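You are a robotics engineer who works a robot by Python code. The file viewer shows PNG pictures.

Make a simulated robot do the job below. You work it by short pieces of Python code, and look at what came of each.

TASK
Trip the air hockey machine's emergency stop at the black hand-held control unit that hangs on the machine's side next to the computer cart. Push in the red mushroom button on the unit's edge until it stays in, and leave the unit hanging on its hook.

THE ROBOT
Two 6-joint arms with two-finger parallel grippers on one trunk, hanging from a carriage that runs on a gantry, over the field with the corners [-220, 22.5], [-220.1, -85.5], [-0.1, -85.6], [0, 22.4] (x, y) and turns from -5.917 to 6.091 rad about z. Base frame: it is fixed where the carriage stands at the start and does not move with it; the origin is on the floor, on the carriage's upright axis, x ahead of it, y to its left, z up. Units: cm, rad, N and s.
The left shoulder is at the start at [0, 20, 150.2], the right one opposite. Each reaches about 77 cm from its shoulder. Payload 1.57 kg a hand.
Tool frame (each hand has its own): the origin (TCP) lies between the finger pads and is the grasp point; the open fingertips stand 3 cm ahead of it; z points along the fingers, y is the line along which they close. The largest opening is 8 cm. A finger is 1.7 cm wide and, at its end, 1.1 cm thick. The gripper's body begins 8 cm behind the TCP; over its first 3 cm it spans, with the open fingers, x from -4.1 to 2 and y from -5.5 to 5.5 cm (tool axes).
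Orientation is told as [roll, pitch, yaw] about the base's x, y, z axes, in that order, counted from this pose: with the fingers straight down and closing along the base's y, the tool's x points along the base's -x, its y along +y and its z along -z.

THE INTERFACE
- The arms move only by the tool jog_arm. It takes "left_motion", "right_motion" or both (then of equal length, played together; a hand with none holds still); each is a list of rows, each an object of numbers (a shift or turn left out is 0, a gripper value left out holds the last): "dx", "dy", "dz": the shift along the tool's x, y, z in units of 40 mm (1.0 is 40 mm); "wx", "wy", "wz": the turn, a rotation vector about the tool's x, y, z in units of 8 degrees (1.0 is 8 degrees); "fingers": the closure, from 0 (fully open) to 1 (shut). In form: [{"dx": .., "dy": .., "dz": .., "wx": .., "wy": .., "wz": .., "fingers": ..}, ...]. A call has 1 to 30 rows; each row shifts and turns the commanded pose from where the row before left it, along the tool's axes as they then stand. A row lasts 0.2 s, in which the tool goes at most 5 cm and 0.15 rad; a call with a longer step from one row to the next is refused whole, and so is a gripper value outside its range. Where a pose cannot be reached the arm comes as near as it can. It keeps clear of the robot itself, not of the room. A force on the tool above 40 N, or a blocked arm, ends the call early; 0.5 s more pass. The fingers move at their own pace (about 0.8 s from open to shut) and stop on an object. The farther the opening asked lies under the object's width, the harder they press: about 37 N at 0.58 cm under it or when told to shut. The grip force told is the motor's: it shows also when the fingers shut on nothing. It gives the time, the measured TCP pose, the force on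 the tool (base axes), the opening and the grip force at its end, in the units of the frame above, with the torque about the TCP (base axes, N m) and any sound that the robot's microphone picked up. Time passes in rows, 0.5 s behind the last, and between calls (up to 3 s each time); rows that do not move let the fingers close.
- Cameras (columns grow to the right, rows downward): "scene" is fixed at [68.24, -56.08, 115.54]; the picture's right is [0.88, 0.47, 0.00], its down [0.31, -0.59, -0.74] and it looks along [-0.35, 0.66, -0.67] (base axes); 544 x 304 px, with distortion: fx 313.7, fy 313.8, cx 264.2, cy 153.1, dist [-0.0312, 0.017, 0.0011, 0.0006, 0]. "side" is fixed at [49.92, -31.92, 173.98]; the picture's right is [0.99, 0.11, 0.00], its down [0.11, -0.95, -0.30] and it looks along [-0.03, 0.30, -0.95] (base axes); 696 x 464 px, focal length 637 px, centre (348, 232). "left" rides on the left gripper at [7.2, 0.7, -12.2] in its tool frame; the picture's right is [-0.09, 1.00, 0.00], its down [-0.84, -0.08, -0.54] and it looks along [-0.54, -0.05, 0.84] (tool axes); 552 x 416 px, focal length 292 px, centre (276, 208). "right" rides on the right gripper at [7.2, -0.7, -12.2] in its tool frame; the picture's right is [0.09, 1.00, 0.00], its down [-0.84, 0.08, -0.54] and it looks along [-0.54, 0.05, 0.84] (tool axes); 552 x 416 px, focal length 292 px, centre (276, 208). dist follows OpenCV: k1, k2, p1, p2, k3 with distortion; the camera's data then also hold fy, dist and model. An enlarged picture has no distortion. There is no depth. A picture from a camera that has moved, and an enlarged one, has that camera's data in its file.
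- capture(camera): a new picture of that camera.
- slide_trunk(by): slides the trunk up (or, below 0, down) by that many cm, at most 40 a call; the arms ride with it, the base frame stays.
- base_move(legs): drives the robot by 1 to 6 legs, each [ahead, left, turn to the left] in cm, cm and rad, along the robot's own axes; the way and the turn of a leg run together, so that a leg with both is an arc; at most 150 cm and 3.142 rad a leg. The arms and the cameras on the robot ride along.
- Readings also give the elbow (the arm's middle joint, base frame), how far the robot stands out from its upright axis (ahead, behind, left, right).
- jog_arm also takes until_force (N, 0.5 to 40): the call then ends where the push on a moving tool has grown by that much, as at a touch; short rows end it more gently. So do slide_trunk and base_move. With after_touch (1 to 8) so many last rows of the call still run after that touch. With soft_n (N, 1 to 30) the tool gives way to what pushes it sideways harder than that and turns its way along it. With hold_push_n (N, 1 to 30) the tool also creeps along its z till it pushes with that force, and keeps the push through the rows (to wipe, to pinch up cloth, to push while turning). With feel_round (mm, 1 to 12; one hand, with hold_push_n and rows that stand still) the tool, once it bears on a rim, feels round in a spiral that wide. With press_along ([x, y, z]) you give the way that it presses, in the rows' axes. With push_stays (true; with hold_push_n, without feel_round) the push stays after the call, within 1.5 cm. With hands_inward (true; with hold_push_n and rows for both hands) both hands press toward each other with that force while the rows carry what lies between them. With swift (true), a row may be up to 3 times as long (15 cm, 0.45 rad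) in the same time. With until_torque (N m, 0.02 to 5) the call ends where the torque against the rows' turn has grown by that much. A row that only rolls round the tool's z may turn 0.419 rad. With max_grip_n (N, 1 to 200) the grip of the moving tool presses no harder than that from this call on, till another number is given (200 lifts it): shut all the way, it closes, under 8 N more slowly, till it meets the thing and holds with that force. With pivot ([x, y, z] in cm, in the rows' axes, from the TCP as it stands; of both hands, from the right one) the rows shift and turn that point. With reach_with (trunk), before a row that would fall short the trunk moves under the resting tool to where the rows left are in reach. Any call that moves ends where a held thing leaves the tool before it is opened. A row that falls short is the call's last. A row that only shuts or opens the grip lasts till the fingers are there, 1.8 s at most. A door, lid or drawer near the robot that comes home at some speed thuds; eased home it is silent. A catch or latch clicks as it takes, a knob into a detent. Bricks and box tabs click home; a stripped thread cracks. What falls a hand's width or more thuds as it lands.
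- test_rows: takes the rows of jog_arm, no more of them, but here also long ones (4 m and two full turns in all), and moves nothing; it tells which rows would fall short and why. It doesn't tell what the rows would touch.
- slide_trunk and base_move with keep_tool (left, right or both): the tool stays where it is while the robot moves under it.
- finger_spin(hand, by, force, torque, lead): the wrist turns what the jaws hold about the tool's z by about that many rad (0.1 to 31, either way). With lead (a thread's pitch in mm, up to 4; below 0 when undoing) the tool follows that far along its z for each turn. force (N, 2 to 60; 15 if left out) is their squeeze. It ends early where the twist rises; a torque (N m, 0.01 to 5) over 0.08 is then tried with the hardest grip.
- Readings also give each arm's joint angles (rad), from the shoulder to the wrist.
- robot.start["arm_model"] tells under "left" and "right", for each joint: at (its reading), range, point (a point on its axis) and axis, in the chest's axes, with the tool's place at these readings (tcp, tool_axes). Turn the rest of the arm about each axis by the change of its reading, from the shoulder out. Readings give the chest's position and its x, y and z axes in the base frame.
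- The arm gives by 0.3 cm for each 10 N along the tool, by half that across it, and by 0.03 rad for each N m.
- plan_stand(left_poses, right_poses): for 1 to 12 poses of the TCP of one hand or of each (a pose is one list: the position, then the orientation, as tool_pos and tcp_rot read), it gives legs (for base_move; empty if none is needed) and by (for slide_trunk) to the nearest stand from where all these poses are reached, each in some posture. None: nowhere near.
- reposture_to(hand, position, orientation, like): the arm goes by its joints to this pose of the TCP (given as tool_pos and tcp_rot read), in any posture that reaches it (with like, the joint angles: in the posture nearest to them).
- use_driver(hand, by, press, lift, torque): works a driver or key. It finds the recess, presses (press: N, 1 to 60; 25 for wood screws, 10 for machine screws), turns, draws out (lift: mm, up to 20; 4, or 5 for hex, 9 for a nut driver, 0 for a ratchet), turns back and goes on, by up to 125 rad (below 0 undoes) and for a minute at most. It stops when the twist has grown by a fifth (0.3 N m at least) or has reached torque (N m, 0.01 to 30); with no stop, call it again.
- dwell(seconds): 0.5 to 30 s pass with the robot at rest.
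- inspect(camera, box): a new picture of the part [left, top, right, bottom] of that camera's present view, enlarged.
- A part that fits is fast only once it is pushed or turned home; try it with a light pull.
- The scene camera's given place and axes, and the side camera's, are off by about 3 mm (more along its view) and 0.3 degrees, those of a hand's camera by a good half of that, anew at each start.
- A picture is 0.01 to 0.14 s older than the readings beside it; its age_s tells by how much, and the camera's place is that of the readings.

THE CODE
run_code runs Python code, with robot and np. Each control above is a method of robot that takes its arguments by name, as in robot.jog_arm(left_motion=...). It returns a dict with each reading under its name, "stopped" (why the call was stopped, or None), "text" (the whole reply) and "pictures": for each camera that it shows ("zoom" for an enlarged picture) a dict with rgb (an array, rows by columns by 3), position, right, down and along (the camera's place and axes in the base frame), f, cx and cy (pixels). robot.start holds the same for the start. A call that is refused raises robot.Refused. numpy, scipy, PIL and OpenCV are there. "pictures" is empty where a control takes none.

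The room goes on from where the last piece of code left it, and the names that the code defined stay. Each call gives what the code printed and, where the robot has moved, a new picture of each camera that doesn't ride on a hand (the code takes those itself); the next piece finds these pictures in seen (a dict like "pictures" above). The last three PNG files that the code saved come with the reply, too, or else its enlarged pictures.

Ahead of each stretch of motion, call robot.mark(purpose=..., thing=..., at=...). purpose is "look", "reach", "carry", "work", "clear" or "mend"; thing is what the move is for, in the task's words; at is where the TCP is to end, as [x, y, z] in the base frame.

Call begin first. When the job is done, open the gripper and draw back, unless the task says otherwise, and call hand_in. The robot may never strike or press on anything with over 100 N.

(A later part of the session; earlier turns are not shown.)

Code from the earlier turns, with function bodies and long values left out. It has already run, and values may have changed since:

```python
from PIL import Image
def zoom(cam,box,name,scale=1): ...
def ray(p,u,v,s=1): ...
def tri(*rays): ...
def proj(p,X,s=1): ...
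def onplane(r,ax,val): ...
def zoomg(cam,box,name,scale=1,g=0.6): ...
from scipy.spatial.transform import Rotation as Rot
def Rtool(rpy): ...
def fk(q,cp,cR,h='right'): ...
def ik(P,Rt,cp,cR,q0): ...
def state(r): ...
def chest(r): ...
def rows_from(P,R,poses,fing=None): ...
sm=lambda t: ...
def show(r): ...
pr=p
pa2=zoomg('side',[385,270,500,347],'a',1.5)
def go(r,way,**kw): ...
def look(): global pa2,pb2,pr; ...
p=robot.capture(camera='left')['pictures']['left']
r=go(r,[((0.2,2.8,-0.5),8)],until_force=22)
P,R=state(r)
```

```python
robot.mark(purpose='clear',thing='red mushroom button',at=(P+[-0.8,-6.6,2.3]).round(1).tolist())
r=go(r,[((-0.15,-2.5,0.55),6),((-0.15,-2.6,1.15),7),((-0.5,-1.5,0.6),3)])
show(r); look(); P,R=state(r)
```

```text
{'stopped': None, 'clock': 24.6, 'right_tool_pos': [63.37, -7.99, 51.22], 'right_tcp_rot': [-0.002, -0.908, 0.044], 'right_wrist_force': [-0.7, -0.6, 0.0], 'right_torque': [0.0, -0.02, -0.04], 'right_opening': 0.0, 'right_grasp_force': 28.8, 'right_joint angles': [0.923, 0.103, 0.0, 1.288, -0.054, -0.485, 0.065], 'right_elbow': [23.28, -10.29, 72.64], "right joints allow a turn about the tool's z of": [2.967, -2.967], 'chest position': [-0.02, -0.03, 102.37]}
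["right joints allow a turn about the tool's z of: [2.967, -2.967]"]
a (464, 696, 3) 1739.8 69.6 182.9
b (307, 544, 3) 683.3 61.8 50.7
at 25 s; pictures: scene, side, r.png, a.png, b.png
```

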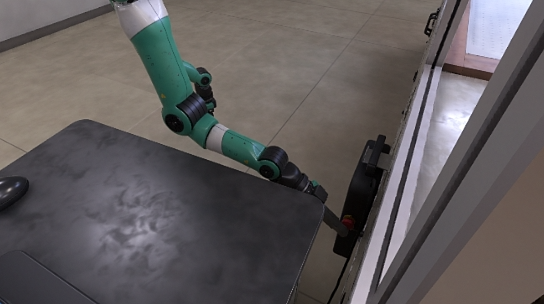

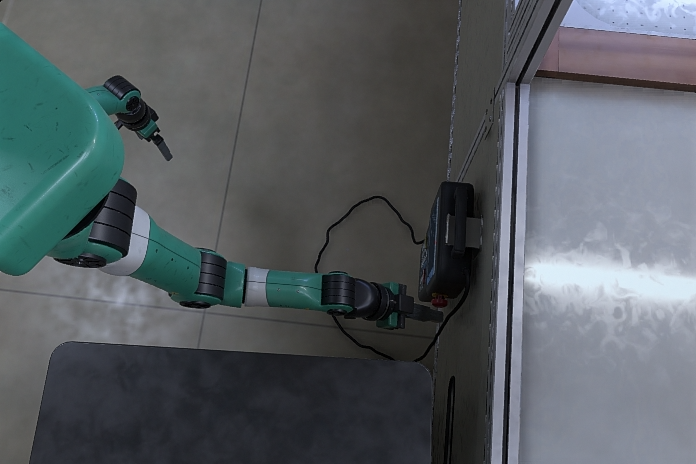

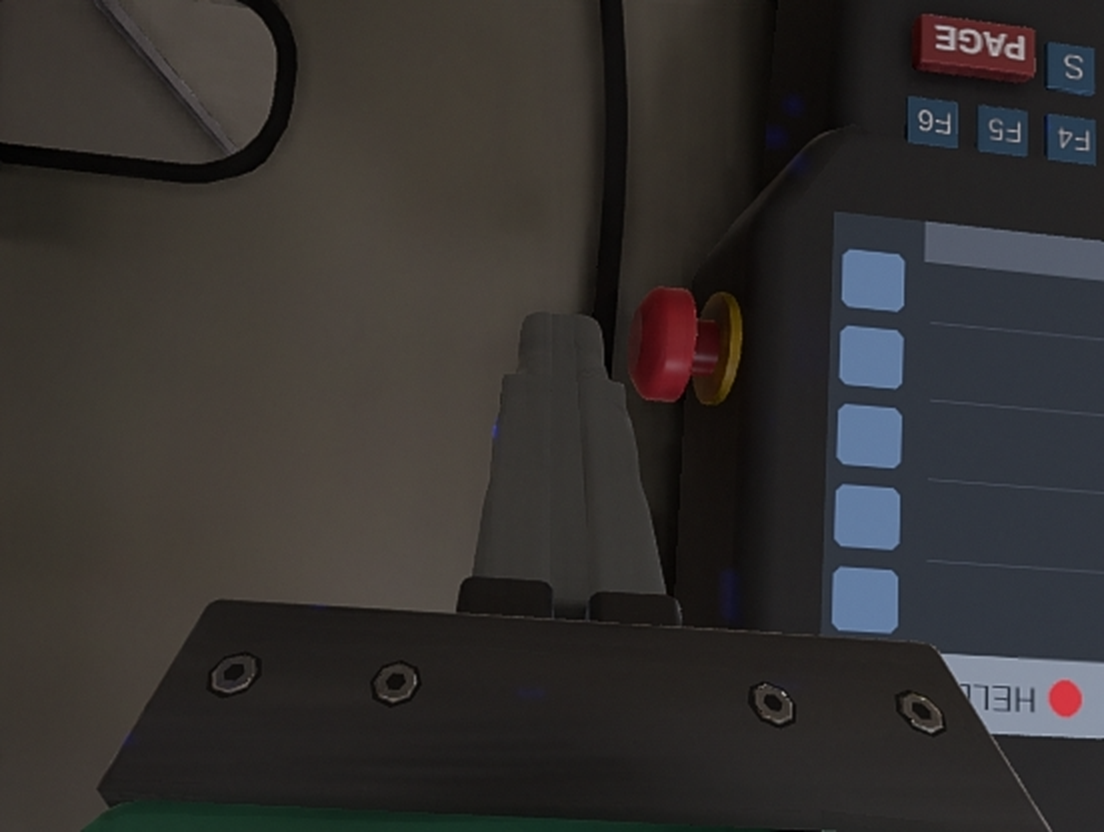

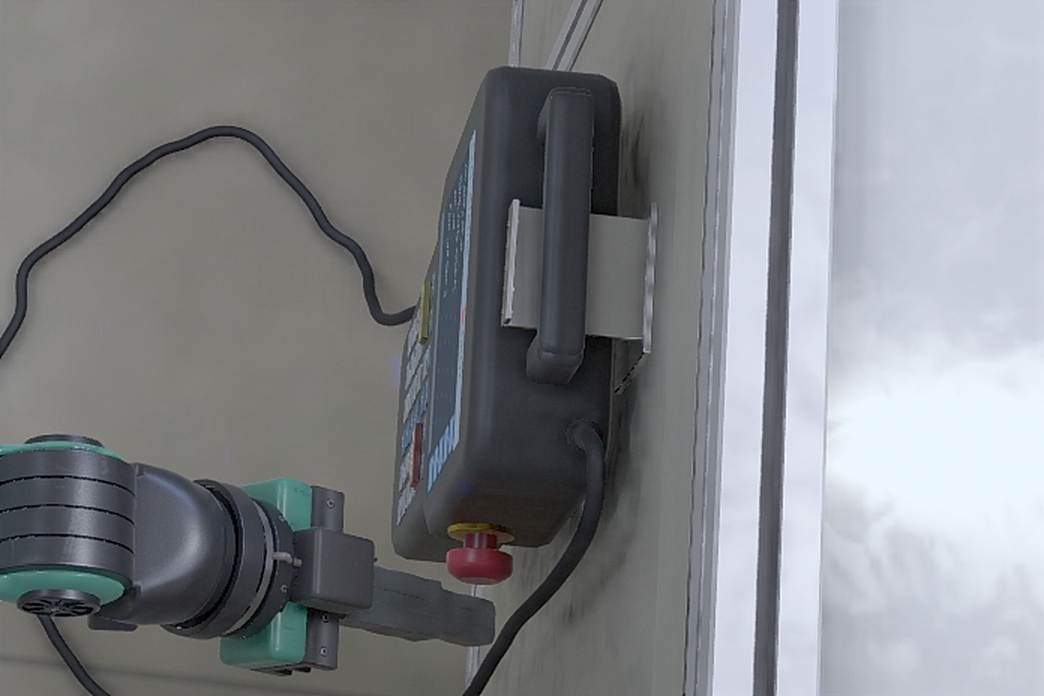

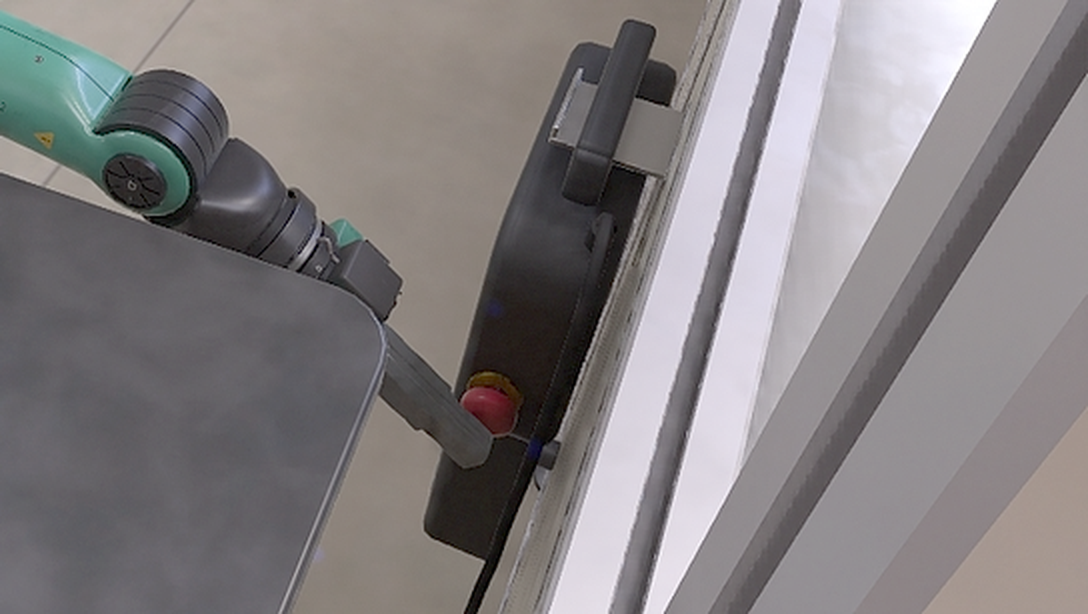

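```python
N=10; D=np.array([-15,-0.5,2.0])
poses=[(P+D*sm((i+1)/N), Rot.from_euler('y',0.2*sm((i+1)/N)).as_matrix()@R) for i in range(N)]
rows=rows_from(P,R,poses,[1,1,1,1,1,.75,.5,.25,0,0])
tr=robot.test_rows(right_motion=rows)['text']; print(tr); assert 'every row' in tr
robot.mark(purpose='clear',thing='hand-held control unit',at=(P+D).round(1).tolist())
r=robot.jog_arm(right_motion=rows); show(r)
pr=robot.capture(camera='right')['pictures']['right']; Image.fromarray(pr['rgb']).resize((1104,832),Image.LANCZOS).rotate(180).save('r.png')
pa2=zoomg('side',[345,165,555,335],'a',1.5)
pb2=zoomg('scene',[290,130,430,270],'b',2)
```

```text
every row is in reach
{'stopped': None, 'clock': 26.9, 'right_tool_pos': [48.33, -8.49, 53.17], 'right_tcp_rot': [0.011, -0.71, 0.032], 'right_wrist_force': [-0.7, 0.8, -0.6], 'right_torque': [0.02, -0.01, 0.0], 'right_opening': 7.98, 'right_grasp_force': 0.1, 'right_joint angles': [0.902, -0.328, 0.0, 1.939, -0.037, -0.902, 0.07], 'right_elbow': [10.14, -11.56, 72.37], "right joints allow a turn about the tool's z of": [2.967, -2.967], 'chest position': [-0.04, -0.04, 102.37]}
["right joints allow a turn about the tool's z of: [2.967, -2.967]"]
a (464, 696, 3) 1739.8 69.6 182.9
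b (307, 544, 3) 683.3 61.8 50.7
at 27 s; pictures: scene, side, r.png, a.png, b.png
```

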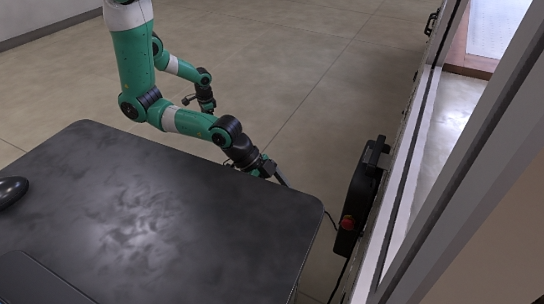

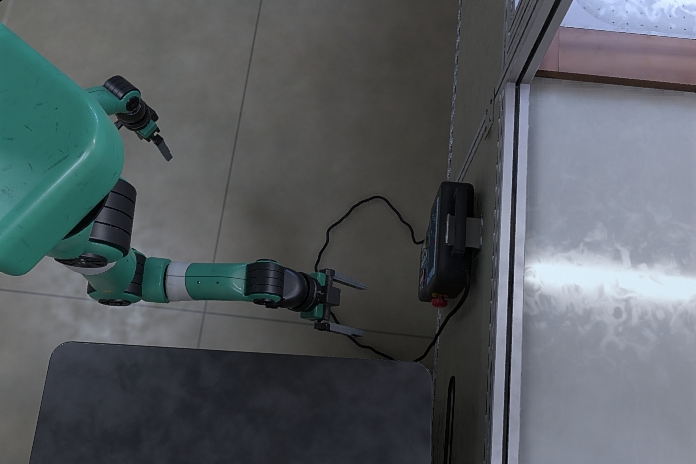

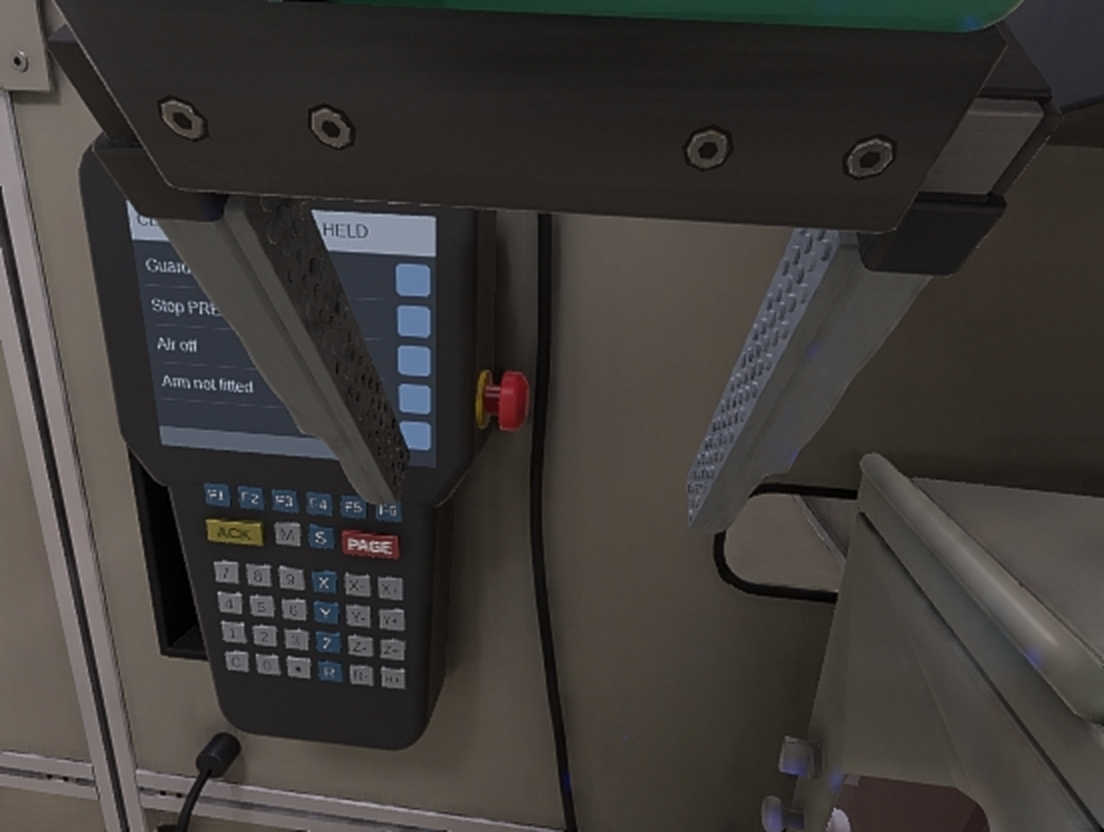

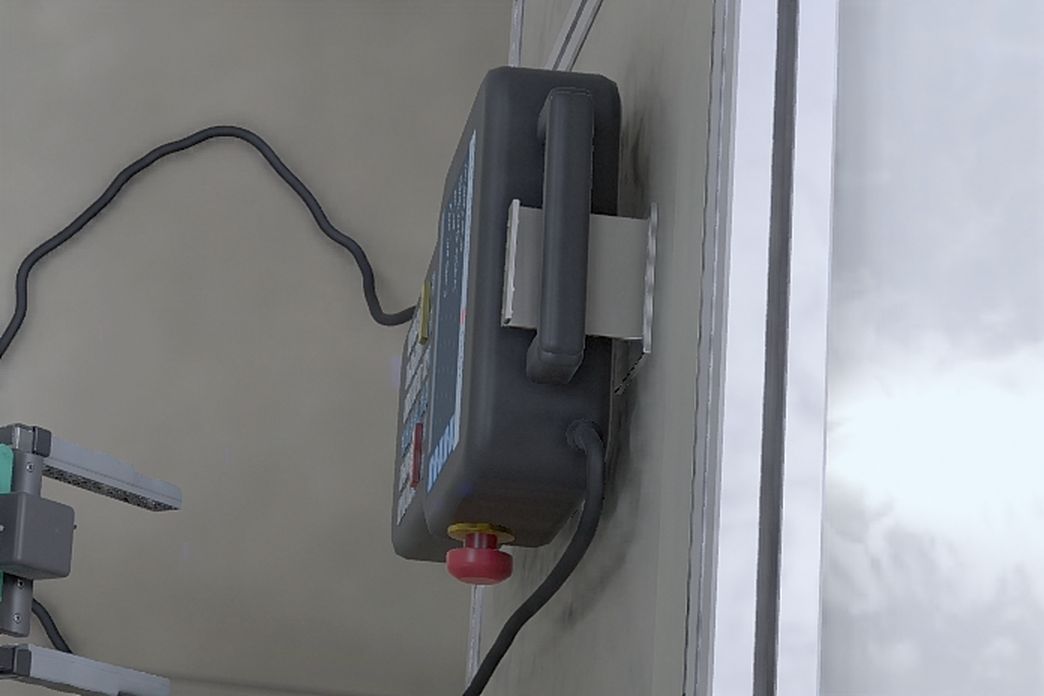

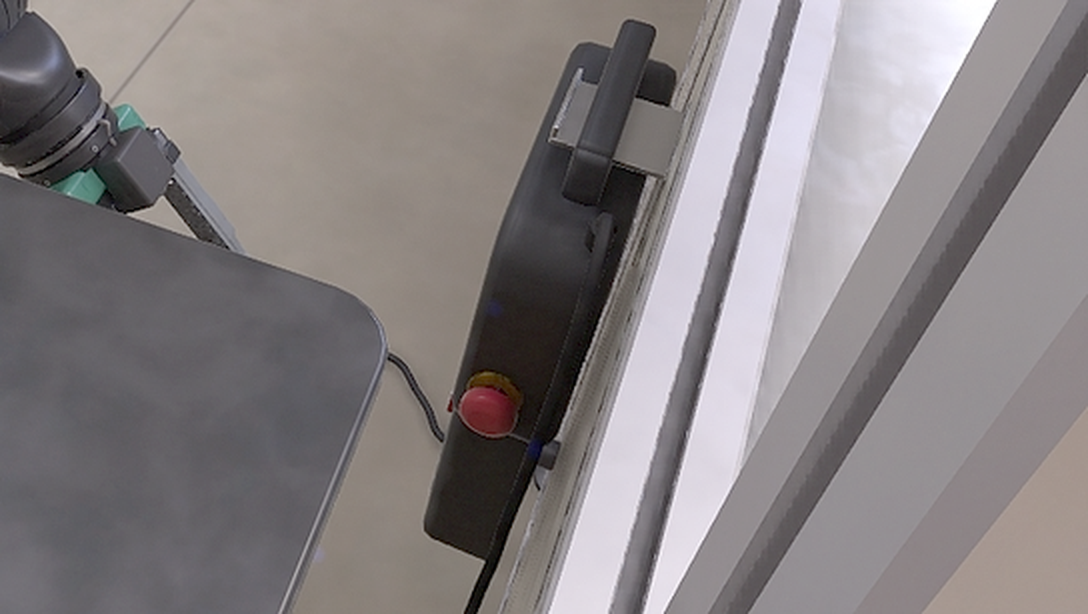

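Request:
hand_in()

```text
Handed in.
```

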